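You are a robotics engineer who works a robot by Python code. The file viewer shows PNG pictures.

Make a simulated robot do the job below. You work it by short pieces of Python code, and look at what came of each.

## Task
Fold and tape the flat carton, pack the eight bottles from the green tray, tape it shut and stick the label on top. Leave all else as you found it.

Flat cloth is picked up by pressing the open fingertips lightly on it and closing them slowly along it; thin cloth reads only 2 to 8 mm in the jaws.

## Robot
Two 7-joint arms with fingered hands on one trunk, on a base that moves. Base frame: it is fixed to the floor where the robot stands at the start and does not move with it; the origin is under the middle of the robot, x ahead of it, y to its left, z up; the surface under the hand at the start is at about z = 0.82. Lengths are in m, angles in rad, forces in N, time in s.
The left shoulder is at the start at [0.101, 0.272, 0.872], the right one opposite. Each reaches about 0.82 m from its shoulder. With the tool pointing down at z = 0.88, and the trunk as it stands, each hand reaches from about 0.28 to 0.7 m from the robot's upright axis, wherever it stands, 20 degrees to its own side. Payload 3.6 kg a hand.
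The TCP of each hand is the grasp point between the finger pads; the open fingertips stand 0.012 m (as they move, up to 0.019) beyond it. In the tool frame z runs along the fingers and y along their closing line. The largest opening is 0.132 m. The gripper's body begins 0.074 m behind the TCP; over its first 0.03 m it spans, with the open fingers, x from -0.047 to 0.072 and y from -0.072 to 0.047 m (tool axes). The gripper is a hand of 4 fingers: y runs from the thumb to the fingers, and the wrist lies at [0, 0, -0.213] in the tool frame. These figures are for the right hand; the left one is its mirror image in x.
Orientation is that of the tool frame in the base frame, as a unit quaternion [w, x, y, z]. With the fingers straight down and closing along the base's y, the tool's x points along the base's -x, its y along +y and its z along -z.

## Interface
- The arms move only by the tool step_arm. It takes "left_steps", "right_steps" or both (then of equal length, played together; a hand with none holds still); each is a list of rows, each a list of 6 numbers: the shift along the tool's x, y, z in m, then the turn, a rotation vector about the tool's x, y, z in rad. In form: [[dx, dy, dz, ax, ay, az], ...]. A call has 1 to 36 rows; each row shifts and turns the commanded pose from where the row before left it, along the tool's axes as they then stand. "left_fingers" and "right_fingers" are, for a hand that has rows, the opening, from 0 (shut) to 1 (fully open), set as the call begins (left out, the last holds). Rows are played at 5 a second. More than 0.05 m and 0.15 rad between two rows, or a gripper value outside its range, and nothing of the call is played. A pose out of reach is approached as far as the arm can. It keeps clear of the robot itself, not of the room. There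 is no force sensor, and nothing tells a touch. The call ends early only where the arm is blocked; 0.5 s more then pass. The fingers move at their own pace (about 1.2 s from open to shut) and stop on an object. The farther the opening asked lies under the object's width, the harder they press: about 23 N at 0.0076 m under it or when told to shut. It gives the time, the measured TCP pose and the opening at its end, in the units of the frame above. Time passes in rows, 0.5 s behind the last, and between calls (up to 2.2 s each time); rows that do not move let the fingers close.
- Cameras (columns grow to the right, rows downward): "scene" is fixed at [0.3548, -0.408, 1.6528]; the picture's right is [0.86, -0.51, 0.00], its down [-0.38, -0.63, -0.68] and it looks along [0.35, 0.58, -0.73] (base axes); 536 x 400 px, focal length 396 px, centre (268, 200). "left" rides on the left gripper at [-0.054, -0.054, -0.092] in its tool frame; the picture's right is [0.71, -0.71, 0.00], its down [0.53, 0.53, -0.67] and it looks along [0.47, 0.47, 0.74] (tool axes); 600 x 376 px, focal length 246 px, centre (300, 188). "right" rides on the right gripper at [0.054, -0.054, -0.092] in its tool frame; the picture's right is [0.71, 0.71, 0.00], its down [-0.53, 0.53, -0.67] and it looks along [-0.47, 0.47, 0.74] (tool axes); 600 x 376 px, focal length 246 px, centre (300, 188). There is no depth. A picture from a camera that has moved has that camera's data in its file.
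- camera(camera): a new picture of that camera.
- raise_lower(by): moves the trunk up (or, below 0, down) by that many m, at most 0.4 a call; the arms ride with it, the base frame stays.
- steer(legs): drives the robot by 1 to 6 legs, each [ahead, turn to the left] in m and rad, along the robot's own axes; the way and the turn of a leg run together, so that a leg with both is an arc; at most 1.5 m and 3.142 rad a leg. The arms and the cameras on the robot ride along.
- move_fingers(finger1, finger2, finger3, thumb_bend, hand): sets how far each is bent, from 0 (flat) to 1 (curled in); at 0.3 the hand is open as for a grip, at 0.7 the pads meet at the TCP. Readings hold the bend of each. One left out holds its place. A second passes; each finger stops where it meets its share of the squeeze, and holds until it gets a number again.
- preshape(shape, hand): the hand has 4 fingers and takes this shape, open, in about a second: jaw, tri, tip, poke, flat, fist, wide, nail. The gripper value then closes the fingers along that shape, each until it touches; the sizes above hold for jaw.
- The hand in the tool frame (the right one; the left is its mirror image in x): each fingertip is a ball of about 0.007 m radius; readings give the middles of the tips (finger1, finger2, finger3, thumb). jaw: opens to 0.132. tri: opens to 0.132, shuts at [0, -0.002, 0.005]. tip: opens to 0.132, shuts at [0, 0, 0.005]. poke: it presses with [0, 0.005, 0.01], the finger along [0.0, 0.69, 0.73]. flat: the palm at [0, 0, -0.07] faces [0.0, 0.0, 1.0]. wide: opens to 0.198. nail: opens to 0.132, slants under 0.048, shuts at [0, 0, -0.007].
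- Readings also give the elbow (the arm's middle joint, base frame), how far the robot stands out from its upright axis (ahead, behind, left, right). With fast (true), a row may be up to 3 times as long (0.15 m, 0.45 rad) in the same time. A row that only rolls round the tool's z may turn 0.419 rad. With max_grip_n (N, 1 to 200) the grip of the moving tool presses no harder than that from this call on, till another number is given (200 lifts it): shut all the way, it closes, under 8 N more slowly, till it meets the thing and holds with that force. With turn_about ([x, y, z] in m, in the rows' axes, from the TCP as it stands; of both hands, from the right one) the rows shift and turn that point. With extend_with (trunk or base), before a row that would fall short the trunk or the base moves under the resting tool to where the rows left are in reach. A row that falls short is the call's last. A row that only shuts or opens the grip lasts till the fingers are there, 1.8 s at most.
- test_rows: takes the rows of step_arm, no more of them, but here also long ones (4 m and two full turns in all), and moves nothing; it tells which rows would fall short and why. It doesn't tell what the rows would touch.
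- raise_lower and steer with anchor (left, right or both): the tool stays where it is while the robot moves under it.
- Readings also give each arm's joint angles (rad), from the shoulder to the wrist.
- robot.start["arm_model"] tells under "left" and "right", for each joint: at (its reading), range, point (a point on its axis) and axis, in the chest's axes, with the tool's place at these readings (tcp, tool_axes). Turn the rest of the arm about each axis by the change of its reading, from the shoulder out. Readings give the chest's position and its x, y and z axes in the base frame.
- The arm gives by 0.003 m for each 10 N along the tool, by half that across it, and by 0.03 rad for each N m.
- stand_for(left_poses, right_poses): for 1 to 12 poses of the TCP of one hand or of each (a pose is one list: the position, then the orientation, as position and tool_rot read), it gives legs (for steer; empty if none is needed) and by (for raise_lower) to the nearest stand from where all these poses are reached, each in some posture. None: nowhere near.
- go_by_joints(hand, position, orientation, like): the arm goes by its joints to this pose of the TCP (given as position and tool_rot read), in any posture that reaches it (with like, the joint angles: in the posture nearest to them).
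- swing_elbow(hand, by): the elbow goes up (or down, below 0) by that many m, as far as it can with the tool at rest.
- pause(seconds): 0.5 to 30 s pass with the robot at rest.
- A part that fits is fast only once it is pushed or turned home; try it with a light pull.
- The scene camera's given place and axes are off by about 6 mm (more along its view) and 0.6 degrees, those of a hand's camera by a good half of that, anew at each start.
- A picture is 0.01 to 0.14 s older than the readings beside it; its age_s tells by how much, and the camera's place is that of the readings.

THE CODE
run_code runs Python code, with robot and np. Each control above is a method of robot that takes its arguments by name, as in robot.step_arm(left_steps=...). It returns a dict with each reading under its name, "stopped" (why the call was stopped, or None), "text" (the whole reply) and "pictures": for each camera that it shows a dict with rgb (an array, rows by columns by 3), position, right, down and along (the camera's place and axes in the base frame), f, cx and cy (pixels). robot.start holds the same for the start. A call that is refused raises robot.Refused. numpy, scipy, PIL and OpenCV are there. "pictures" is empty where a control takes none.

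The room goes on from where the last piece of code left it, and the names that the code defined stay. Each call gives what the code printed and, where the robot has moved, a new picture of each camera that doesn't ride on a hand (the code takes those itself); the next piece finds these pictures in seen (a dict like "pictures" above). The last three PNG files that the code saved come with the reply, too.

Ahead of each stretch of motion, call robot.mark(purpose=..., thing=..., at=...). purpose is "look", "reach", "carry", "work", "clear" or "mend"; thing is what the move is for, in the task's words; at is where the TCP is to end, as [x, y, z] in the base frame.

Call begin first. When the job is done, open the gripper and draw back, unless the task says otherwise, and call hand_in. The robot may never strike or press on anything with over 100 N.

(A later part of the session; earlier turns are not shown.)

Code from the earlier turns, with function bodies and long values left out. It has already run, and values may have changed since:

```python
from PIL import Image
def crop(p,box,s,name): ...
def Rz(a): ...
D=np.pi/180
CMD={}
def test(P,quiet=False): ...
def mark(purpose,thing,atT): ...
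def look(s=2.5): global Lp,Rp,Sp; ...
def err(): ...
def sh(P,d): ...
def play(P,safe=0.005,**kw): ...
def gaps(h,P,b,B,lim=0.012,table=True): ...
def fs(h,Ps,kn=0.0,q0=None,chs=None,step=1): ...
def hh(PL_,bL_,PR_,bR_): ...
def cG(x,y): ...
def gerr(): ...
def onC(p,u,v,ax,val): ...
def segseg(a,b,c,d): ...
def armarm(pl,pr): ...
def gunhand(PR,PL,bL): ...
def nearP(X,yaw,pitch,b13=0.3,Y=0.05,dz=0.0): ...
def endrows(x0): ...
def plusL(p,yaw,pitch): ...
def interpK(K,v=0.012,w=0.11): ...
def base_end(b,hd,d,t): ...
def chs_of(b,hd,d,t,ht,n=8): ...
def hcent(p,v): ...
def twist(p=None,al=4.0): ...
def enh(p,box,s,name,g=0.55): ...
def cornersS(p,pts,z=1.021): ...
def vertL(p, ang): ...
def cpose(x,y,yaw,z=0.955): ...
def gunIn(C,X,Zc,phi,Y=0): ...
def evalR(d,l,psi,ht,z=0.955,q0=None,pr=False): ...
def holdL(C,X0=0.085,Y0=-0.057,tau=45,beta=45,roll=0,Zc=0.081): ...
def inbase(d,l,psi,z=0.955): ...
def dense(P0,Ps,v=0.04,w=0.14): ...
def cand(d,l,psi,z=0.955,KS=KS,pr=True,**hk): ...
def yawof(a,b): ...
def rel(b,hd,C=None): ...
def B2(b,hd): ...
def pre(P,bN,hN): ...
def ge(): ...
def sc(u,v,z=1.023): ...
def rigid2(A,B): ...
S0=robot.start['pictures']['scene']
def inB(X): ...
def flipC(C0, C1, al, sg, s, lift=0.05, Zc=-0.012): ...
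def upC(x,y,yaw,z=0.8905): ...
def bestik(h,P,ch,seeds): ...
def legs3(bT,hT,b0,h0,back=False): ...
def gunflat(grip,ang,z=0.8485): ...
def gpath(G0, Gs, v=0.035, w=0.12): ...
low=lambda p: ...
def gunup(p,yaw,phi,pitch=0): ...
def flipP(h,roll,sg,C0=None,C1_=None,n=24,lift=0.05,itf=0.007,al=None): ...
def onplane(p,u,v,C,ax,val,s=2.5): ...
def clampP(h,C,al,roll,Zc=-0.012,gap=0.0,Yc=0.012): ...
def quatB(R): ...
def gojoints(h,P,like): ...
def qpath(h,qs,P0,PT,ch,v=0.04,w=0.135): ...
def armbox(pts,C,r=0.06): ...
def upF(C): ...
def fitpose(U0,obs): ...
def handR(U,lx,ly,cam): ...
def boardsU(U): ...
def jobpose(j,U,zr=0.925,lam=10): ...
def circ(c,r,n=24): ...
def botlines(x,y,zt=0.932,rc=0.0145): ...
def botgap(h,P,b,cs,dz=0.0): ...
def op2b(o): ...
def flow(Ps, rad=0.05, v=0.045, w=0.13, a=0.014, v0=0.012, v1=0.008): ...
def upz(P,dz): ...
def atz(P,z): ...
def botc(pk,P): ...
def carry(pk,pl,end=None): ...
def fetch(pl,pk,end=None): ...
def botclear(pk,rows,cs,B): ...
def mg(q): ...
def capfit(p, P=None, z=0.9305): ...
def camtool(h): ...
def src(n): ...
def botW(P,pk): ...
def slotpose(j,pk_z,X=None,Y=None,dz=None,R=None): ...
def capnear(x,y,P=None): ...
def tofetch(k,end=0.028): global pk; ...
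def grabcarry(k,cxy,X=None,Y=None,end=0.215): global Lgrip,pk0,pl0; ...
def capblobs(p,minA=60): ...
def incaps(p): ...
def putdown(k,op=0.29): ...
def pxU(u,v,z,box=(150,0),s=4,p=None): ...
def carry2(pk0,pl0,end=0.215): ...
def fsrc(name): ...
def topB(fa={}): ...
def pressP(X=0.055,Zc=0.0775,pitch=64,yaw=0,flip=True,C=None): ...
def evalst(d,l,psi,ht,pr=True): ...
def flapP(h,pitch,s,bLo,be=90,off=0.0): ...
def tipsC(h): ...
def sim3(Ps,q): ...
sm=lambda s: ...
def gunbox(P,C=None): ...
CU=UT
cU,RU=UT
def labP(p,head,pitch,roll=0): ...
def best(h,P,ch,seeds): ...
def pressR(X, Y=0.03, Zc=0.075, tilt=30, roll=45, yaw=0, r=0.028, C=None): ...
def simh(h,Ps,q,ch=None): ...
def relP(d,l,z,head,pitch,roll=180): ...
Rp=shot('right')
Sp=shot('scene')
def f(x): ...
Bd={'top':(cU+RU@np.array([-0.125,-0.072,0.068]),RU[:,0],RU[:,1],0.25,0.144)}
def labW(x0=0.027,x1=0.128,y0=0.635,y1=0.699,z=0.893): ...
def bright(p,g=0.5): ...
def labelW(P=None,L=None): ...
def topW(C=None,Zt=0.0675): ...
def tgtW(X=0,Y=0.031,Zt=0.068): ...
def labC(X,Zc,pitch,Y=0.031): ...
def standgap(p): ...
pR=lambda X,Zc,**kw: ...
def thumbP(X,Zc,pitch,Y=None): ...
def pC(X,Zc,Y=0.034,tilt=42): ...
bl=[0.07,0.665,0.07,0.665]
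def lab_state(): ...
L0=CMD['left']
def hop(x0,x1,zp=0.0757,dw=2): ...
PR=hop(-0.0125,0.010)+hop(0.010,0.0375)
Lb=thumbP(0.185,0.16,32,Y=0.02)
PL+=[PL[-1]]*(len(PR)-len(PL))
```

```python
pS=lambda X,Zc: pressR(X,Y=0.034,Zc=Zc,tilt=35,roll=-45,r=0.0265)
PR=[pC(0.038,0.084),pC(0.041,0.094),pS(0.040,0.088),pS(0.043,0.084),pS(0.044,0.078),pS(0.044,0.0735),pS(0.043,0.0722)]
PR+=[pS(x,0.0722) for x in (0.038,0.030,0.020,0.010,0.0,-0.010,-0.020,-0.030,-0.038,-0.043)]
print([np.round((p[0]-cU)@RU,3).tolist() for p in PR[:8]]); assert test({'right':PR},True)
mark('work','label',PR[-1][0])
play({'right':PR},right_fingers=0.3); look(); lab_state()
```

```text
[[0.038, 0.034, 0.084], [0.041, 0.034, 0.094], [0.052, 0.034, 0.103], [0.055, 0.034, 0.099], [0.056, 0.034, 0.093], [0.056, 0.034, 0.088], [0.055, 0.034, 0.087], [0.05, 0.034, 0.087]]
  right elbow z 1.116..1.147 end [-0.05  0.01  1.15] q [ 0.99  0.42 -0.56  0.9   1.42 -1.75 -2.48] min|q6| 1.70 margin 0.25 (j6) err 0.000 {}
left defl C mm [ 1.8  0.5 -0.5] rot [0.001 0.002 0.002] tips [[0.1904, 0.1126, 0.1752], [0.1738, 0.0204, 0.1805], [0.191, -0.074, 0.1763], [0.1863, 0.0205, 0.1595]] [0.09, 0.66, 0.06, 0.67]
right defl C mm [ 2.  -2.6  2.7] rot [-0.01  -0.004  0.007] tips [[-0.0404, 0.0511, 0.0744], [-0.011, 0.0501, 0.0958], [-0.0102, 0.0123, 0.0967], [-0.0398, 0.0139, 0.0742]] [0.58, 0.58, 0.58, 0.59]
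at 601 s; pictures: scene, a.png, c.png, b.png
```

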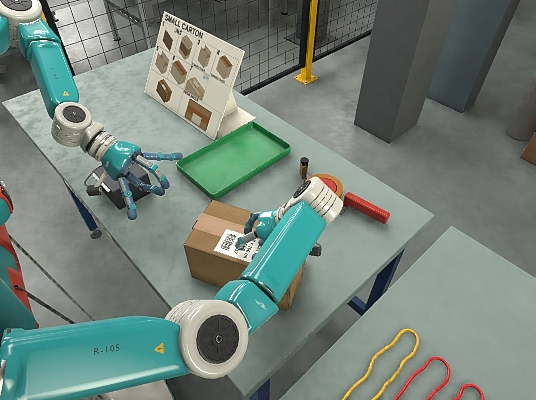

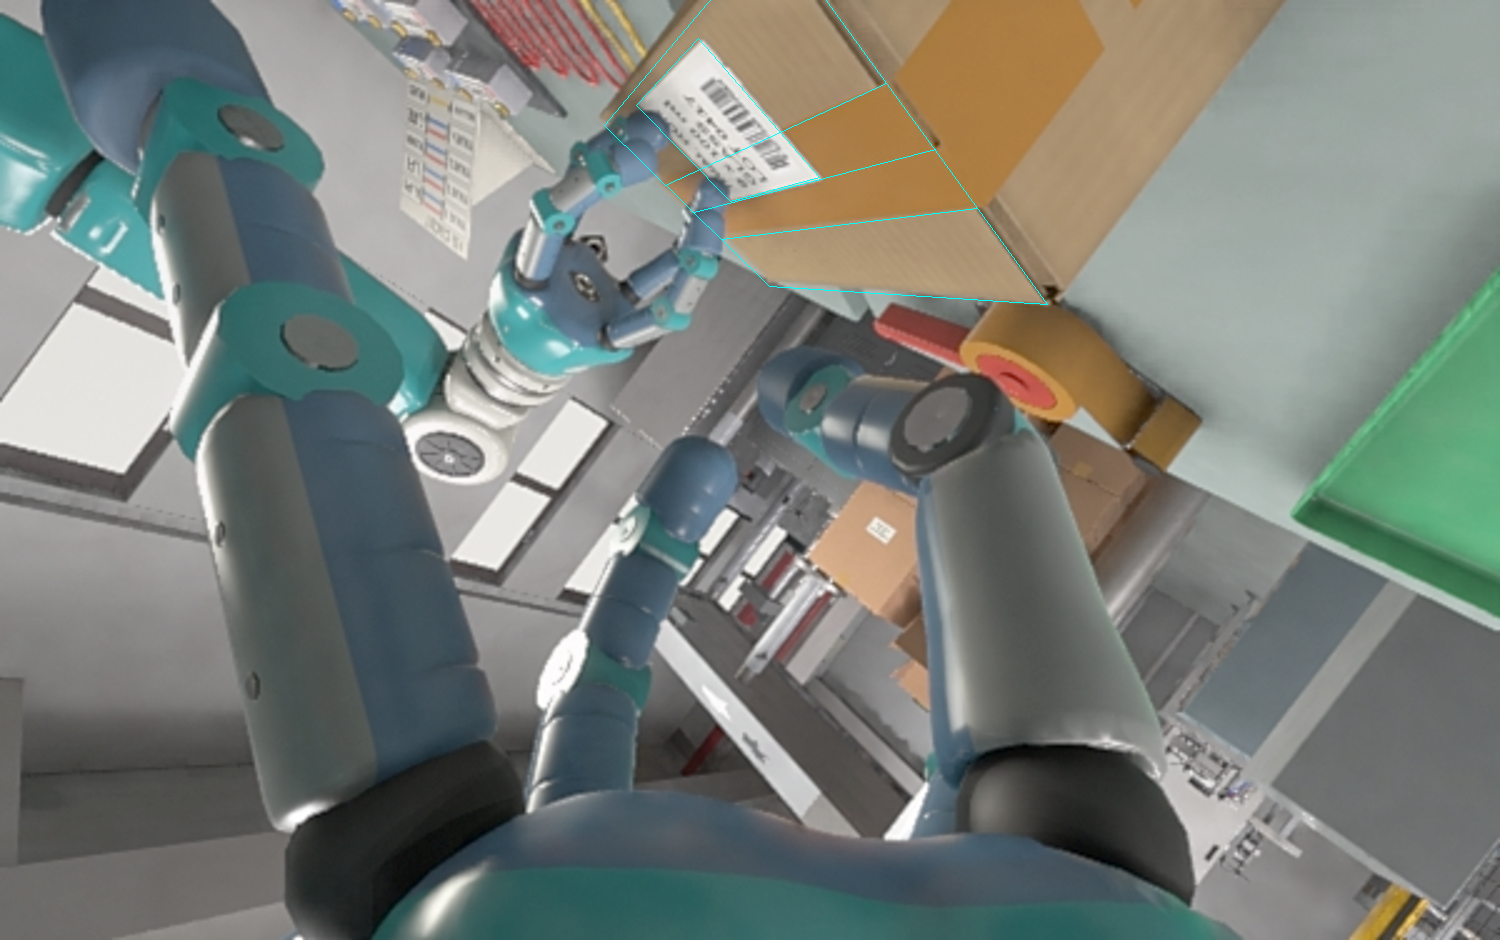

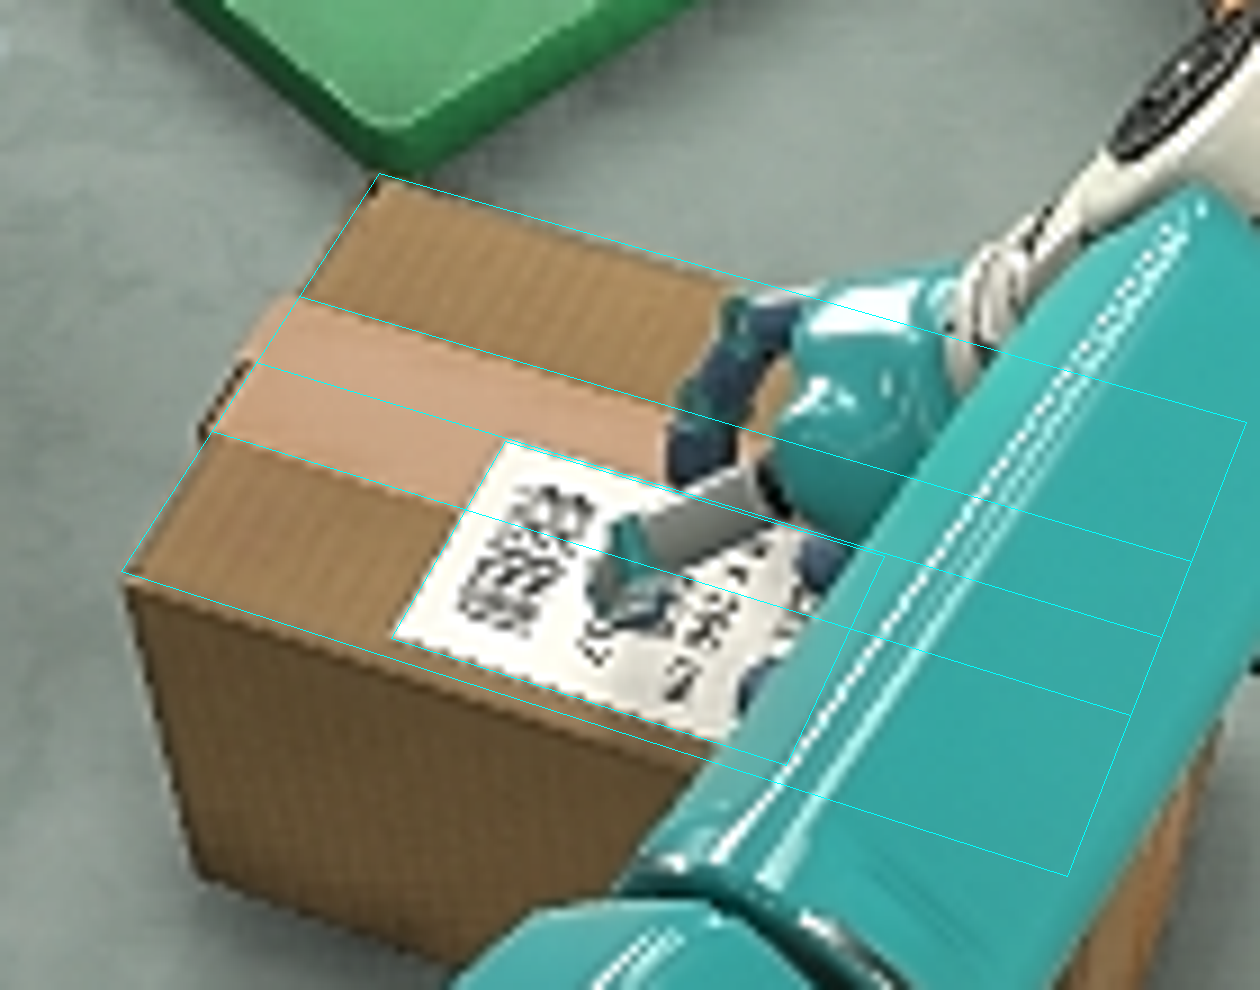

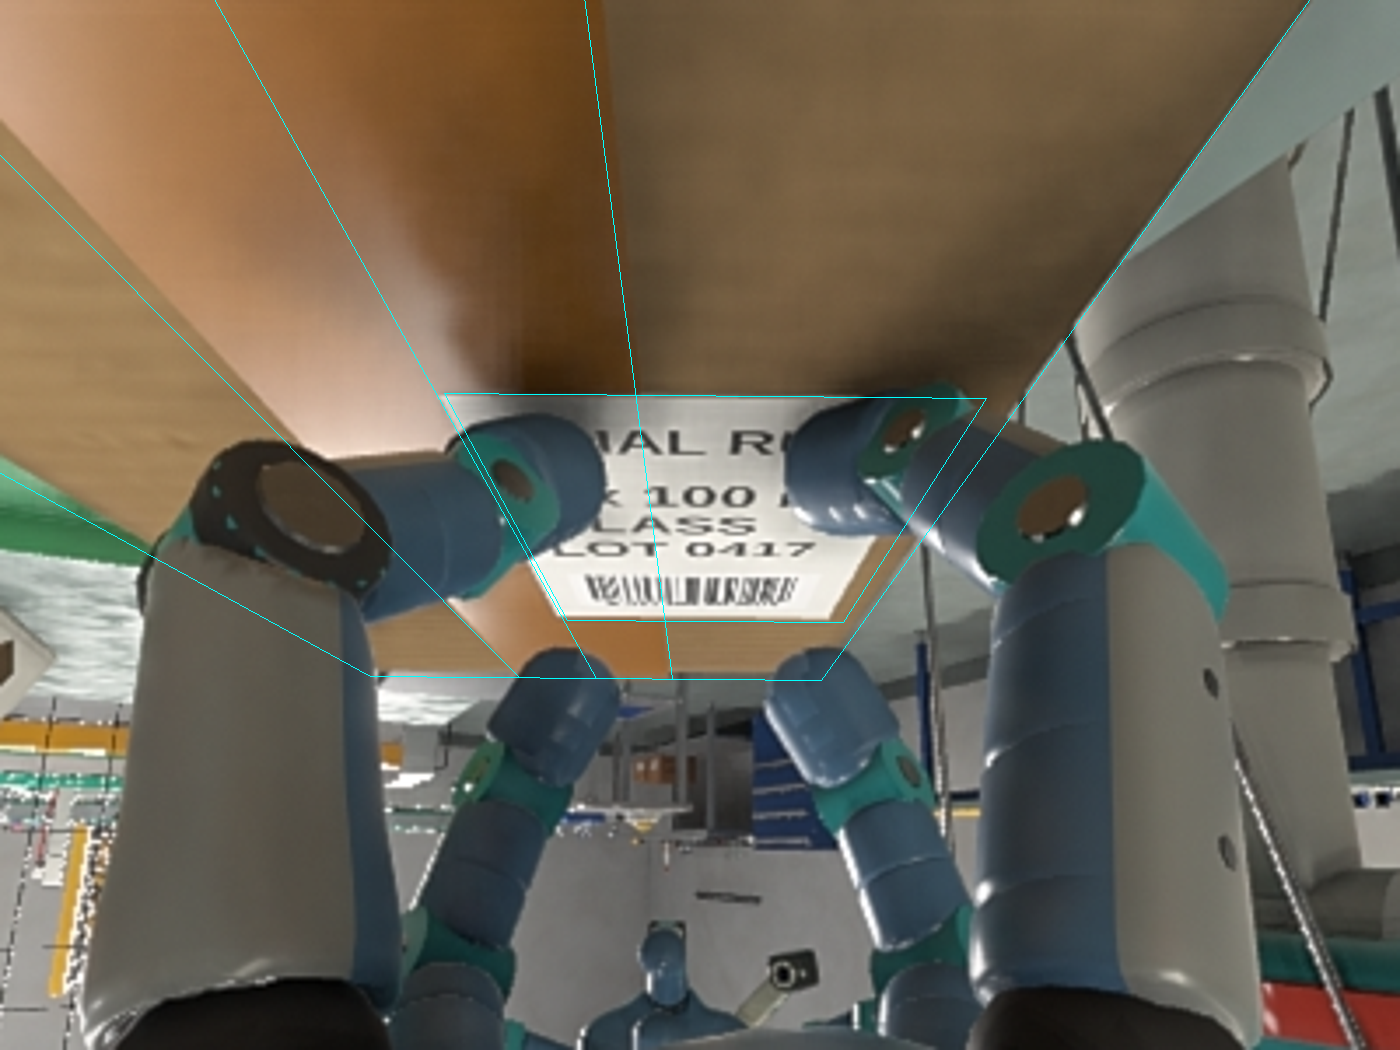

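```python
R0=CMD['right']; Rup=sh(R0,[0,0,0.045])
Rend=(np.array([0.125,0.0,1.085]),Rz(-35*D)@R0[1])
P1=flow([R0,Rup],v=0.02,v0=0.008,v1=0.02)
P2=flow([Rup,(sh(Rup,[-0.01,-0.05,0.05])[0],Rz(-10*D)@R0[1]),Rend],rad=0.05,v=0.035,w=0.11,v0=0.02)
Lend=sh(CMD['left'],[0.02,0.09,0.03]); Lend=(Lend[0],Rz(15*D)@Lend[1]); Lend=sh(Lend,[0.06,0,0])
PL=flow([CMD['left'],Lend],v=0.02); n=max(len(PL),len(P2)); PL+=[PL[-1]]*(n-len(PL)); P2+=[P2[-1]]*(n-len(P2))
fs('left',PL,step=3); fs('right',P1+P2,step=3)
print([gaps('right',p,0.3,Bd,0.03) for p in P2],[gaps('left',p,[0.1,0.3,0.1,0.3],Bd,0.04) for p in PL])
assert test({'right':P1+P2,'left':[CMD['left']]*len(P1)+PL},True)
mark('clear','carton',Rend[0])
play({'right':P1})
play({'right':P2,'left':PL},left_fingers=1.0,right_fingers=1.0); err(); look()
crop(Sp,(150,130,420,340),5,'c.png')
```

```text
0 [0.109 0.383 1.066] q [ 1.42  0.97 -1.74  2.28  0.11 -0.65  1.53] elb [0.05 0.8  1.3 ] wr [0.04 0.5  1.15] {} 
3 [0.146 0.424 1.079] q [ 1.44  1.09 -1.74  2.28  0.14 -0.63  1.55] elb [0.03 0.83 1.32] wr [0.07 0.53 1.16] {} 
6 [0.179 0.461 1.092] q [ 1.47  1.18 -1.74  2.26  0.19 -0.6   1.56] elb [0.02 0.85 1.33] wr [0.09 0.56 1.18] {} 
0 [0.182 0.174 0.987] q [ 1.    0.43 -0.57  0.93  1.45 -1.76 -2.46] elb [-0.05  0.01  1.15] wr [0.22 0.09 1.12] {} 
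3 [0.178 0.156 1.039] q [ 1.    0.52 -0.51  1.08  1.5  -1.83 -2.3 ] elb [-0.05 -0.02  1.16] wr [0.21 0.07 1.17] {} 
6 [0.151 0.068 1.077] q [ 0.83  0.75 -0.33  1.36  1.57 -1.82 -2.02] elb [-0.11 -0.09  1.16] wr [ 0.16 -0.02  1.21] {} 
9 [0.125 0.    1.085] q [ 0.67  0.9  -0.19  1.48  1.61 -1.77 -1.89] elb [-0.16 -0.13  1.15] wr [ 0.11 -0.09  1.21] {} 
[{}, {}, {}, {}, {}, {}, {}] [{}, {}, {}, {}, {}, {}, {}]
  right elbow z 1.152..1.162 end [-0.04  0.    1.16] q [ 1.03  0.45 -0.54  0.99  1.47 -1.82 -2.39] min|q6| 1.76 margin 0.19 (j6) err 0.000 {}
  right elbow z 1.151..1.161 end [-0.16 -0.13  1.15] q [ 0.67  0.89 -0.18  1.49  1.6  -1.78 -1.88] min|q6| 1.78 margin 0.16 (j6) err 0.000 {}
  left elbow z 1.300..1.323 end [0.01 0.86 1.32] q [ 1.42  1.19 -1.68  2.26  0.23 -0.61  1.49] min|q6| 0.61 margin 0.22 (j4) err 0.000 {}
left pos [0.1772 0.4609 1.0909] err mm [-1.4 -0.  -0.7] rot err [-0.001 -0.002 -0.003] w 0.1316 bend [0.08, 0.3, 0.06, 0.3] q [ 1.47  1.19 -1.74  2.27  0.19 -0.6   1.56] elb z 1.3334
right pos [0.1257 0.0003 1.0845] err mm [ 0.7  0.3 -0.5] rot err [-0.005 -0.     0.005] w 0.1316 bend [0.3, 0.3, 0.3, 0.3] q [ 0.69  0.96 -0.27  1.5   1.67 -1.71 -1.89] elb z 1.1656
at 605 s; pictures: scene, a.png, b.png, c.png
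```

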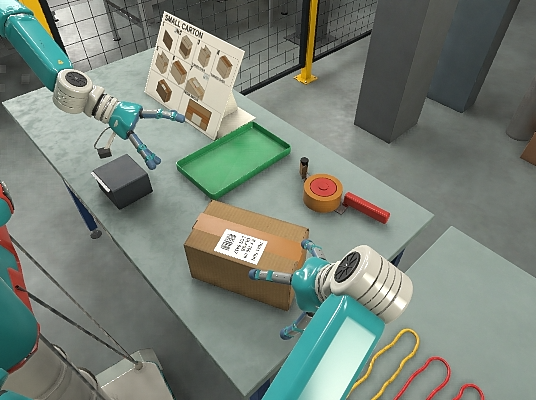

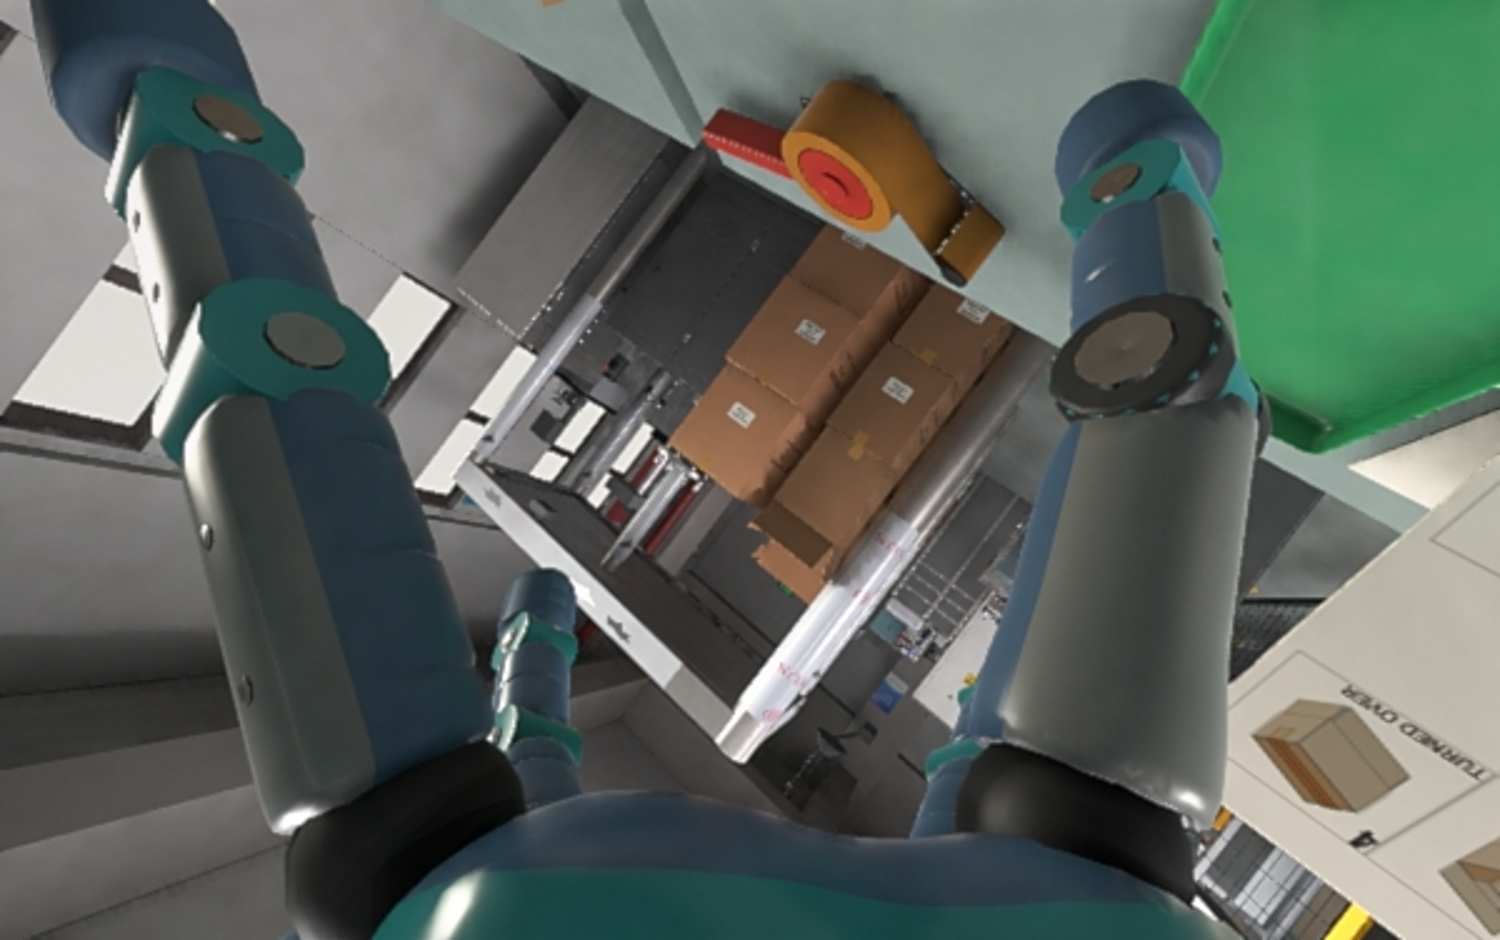

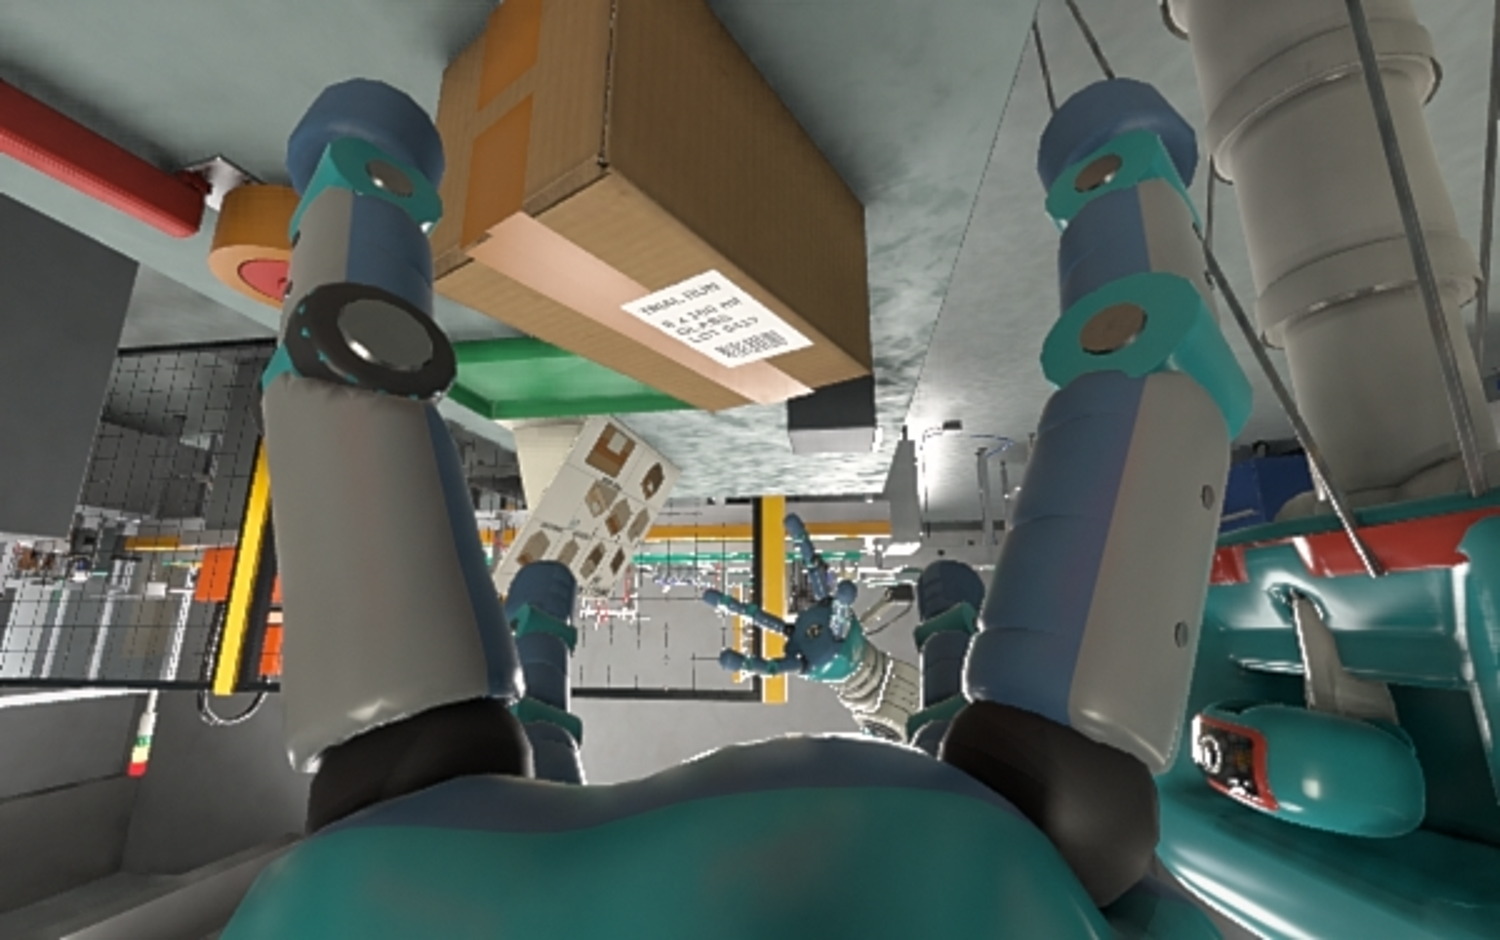

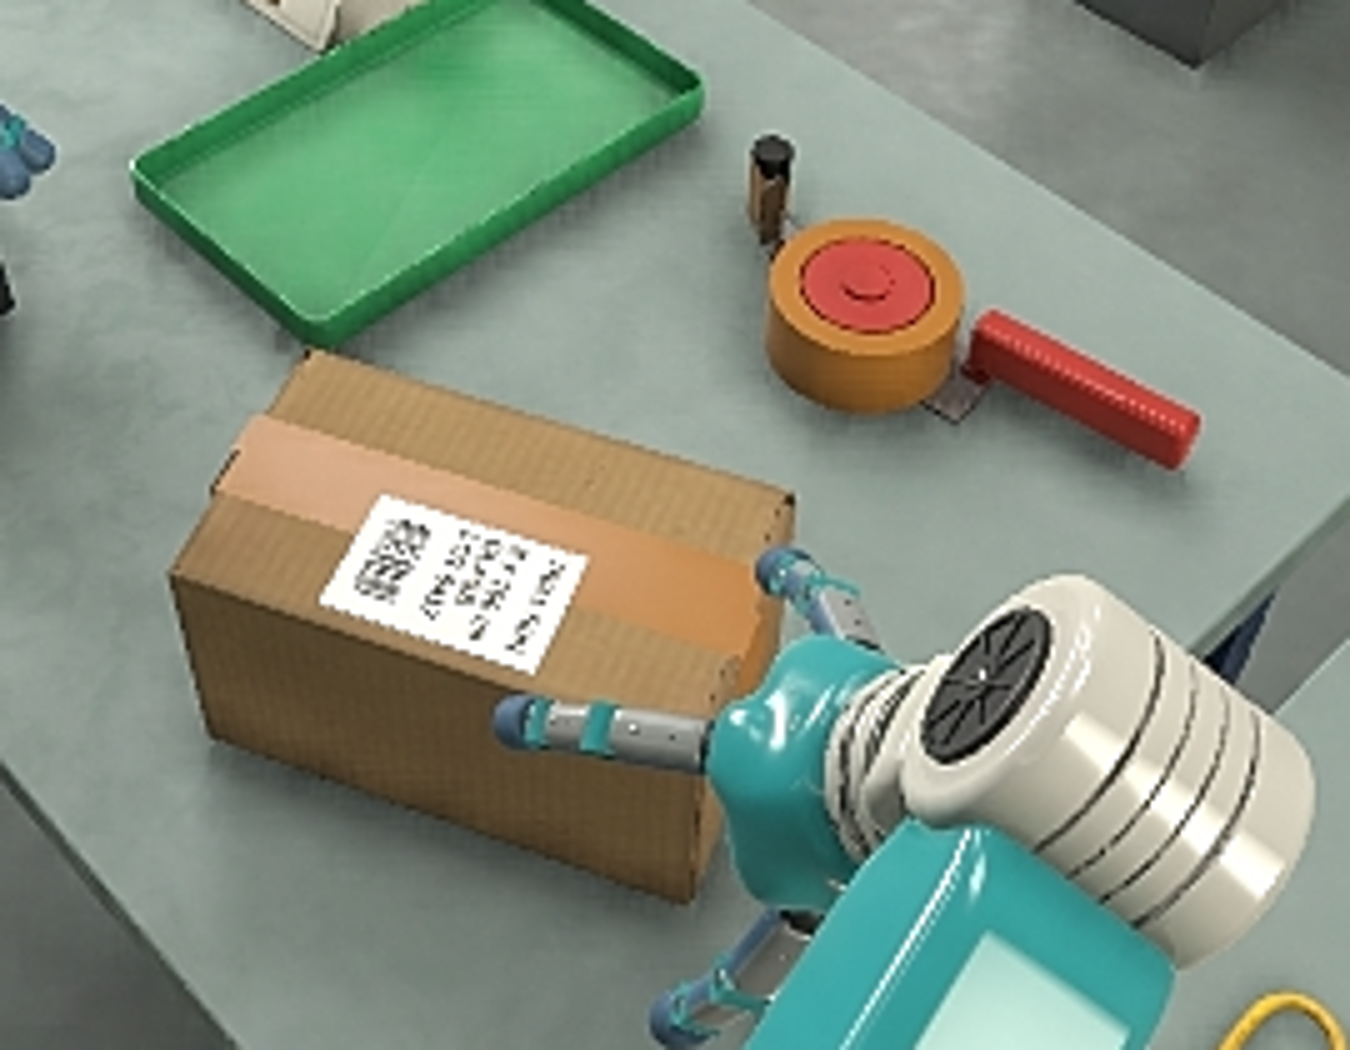

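```python
a=S0['rgb'].astype(float); b=Sp['rgb'].astype(float)
Image.fromarray(((a+b)/2).astype(np.uint8)).crop((60,0,500,400)).resize((1320,1200),Image.BICUBIC).save('a.png')
im=Image.fromarray(bright(Rp,0.8)['rgb']).crop((160,0,370,180)).resize((1260,1080),Image.BICUBIC).rotate(180); im.save('b.png')
print([np.round(onplane(Rp,u,v,CU,2,0.068),4).tolist() for u,v in ((621,306),(714,269),(813,344),(729,367))])
print([np.round(onplane(Rp,u,v,CU,0,-0.125),4).tolist() for u,v in ((533,95),(474,137),(537,62),(478,108))])
```

```text
[[-0.0494, 0.0035, 0.068], [-0.0491, 0.0659, 0.068], [0.0497, 0.0641, 0.068], [0.0487, 0.0016, 0.068]]
[[-0.125, 0.0242, 0.0068], [-0.125, -0.0212, 0.0051], [-0.125, 0.0248, -0.0104], [-0.125, -0.0209, -0.0113]]
at 605 s; pictures: a.png, b.png
```

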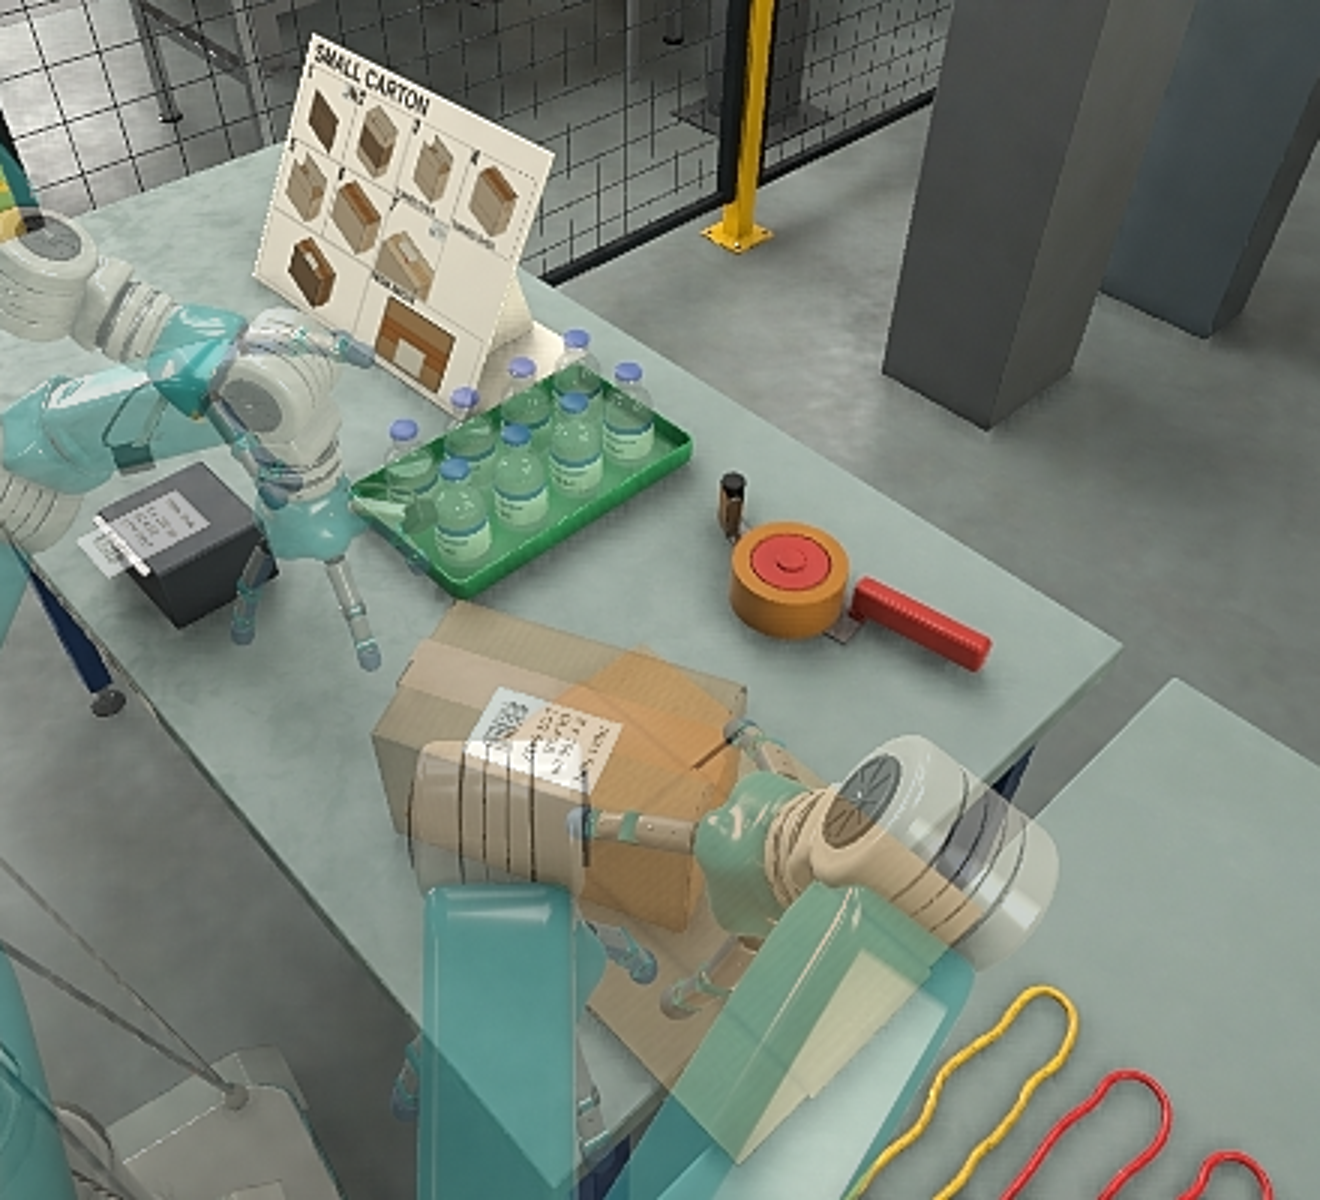

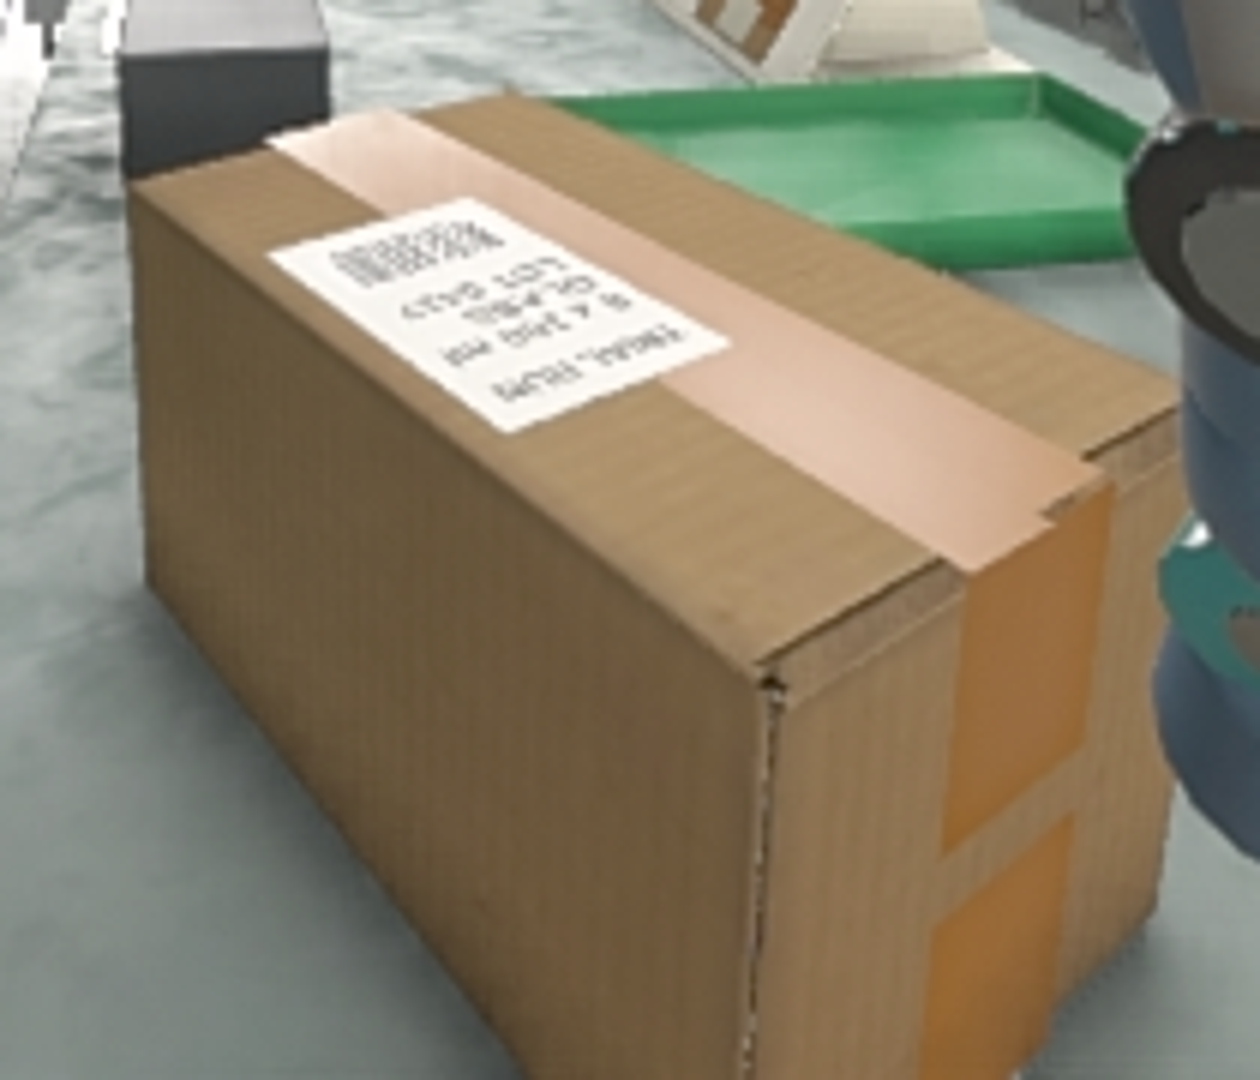

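Request:
hand_in()

```text
Handed in.
```

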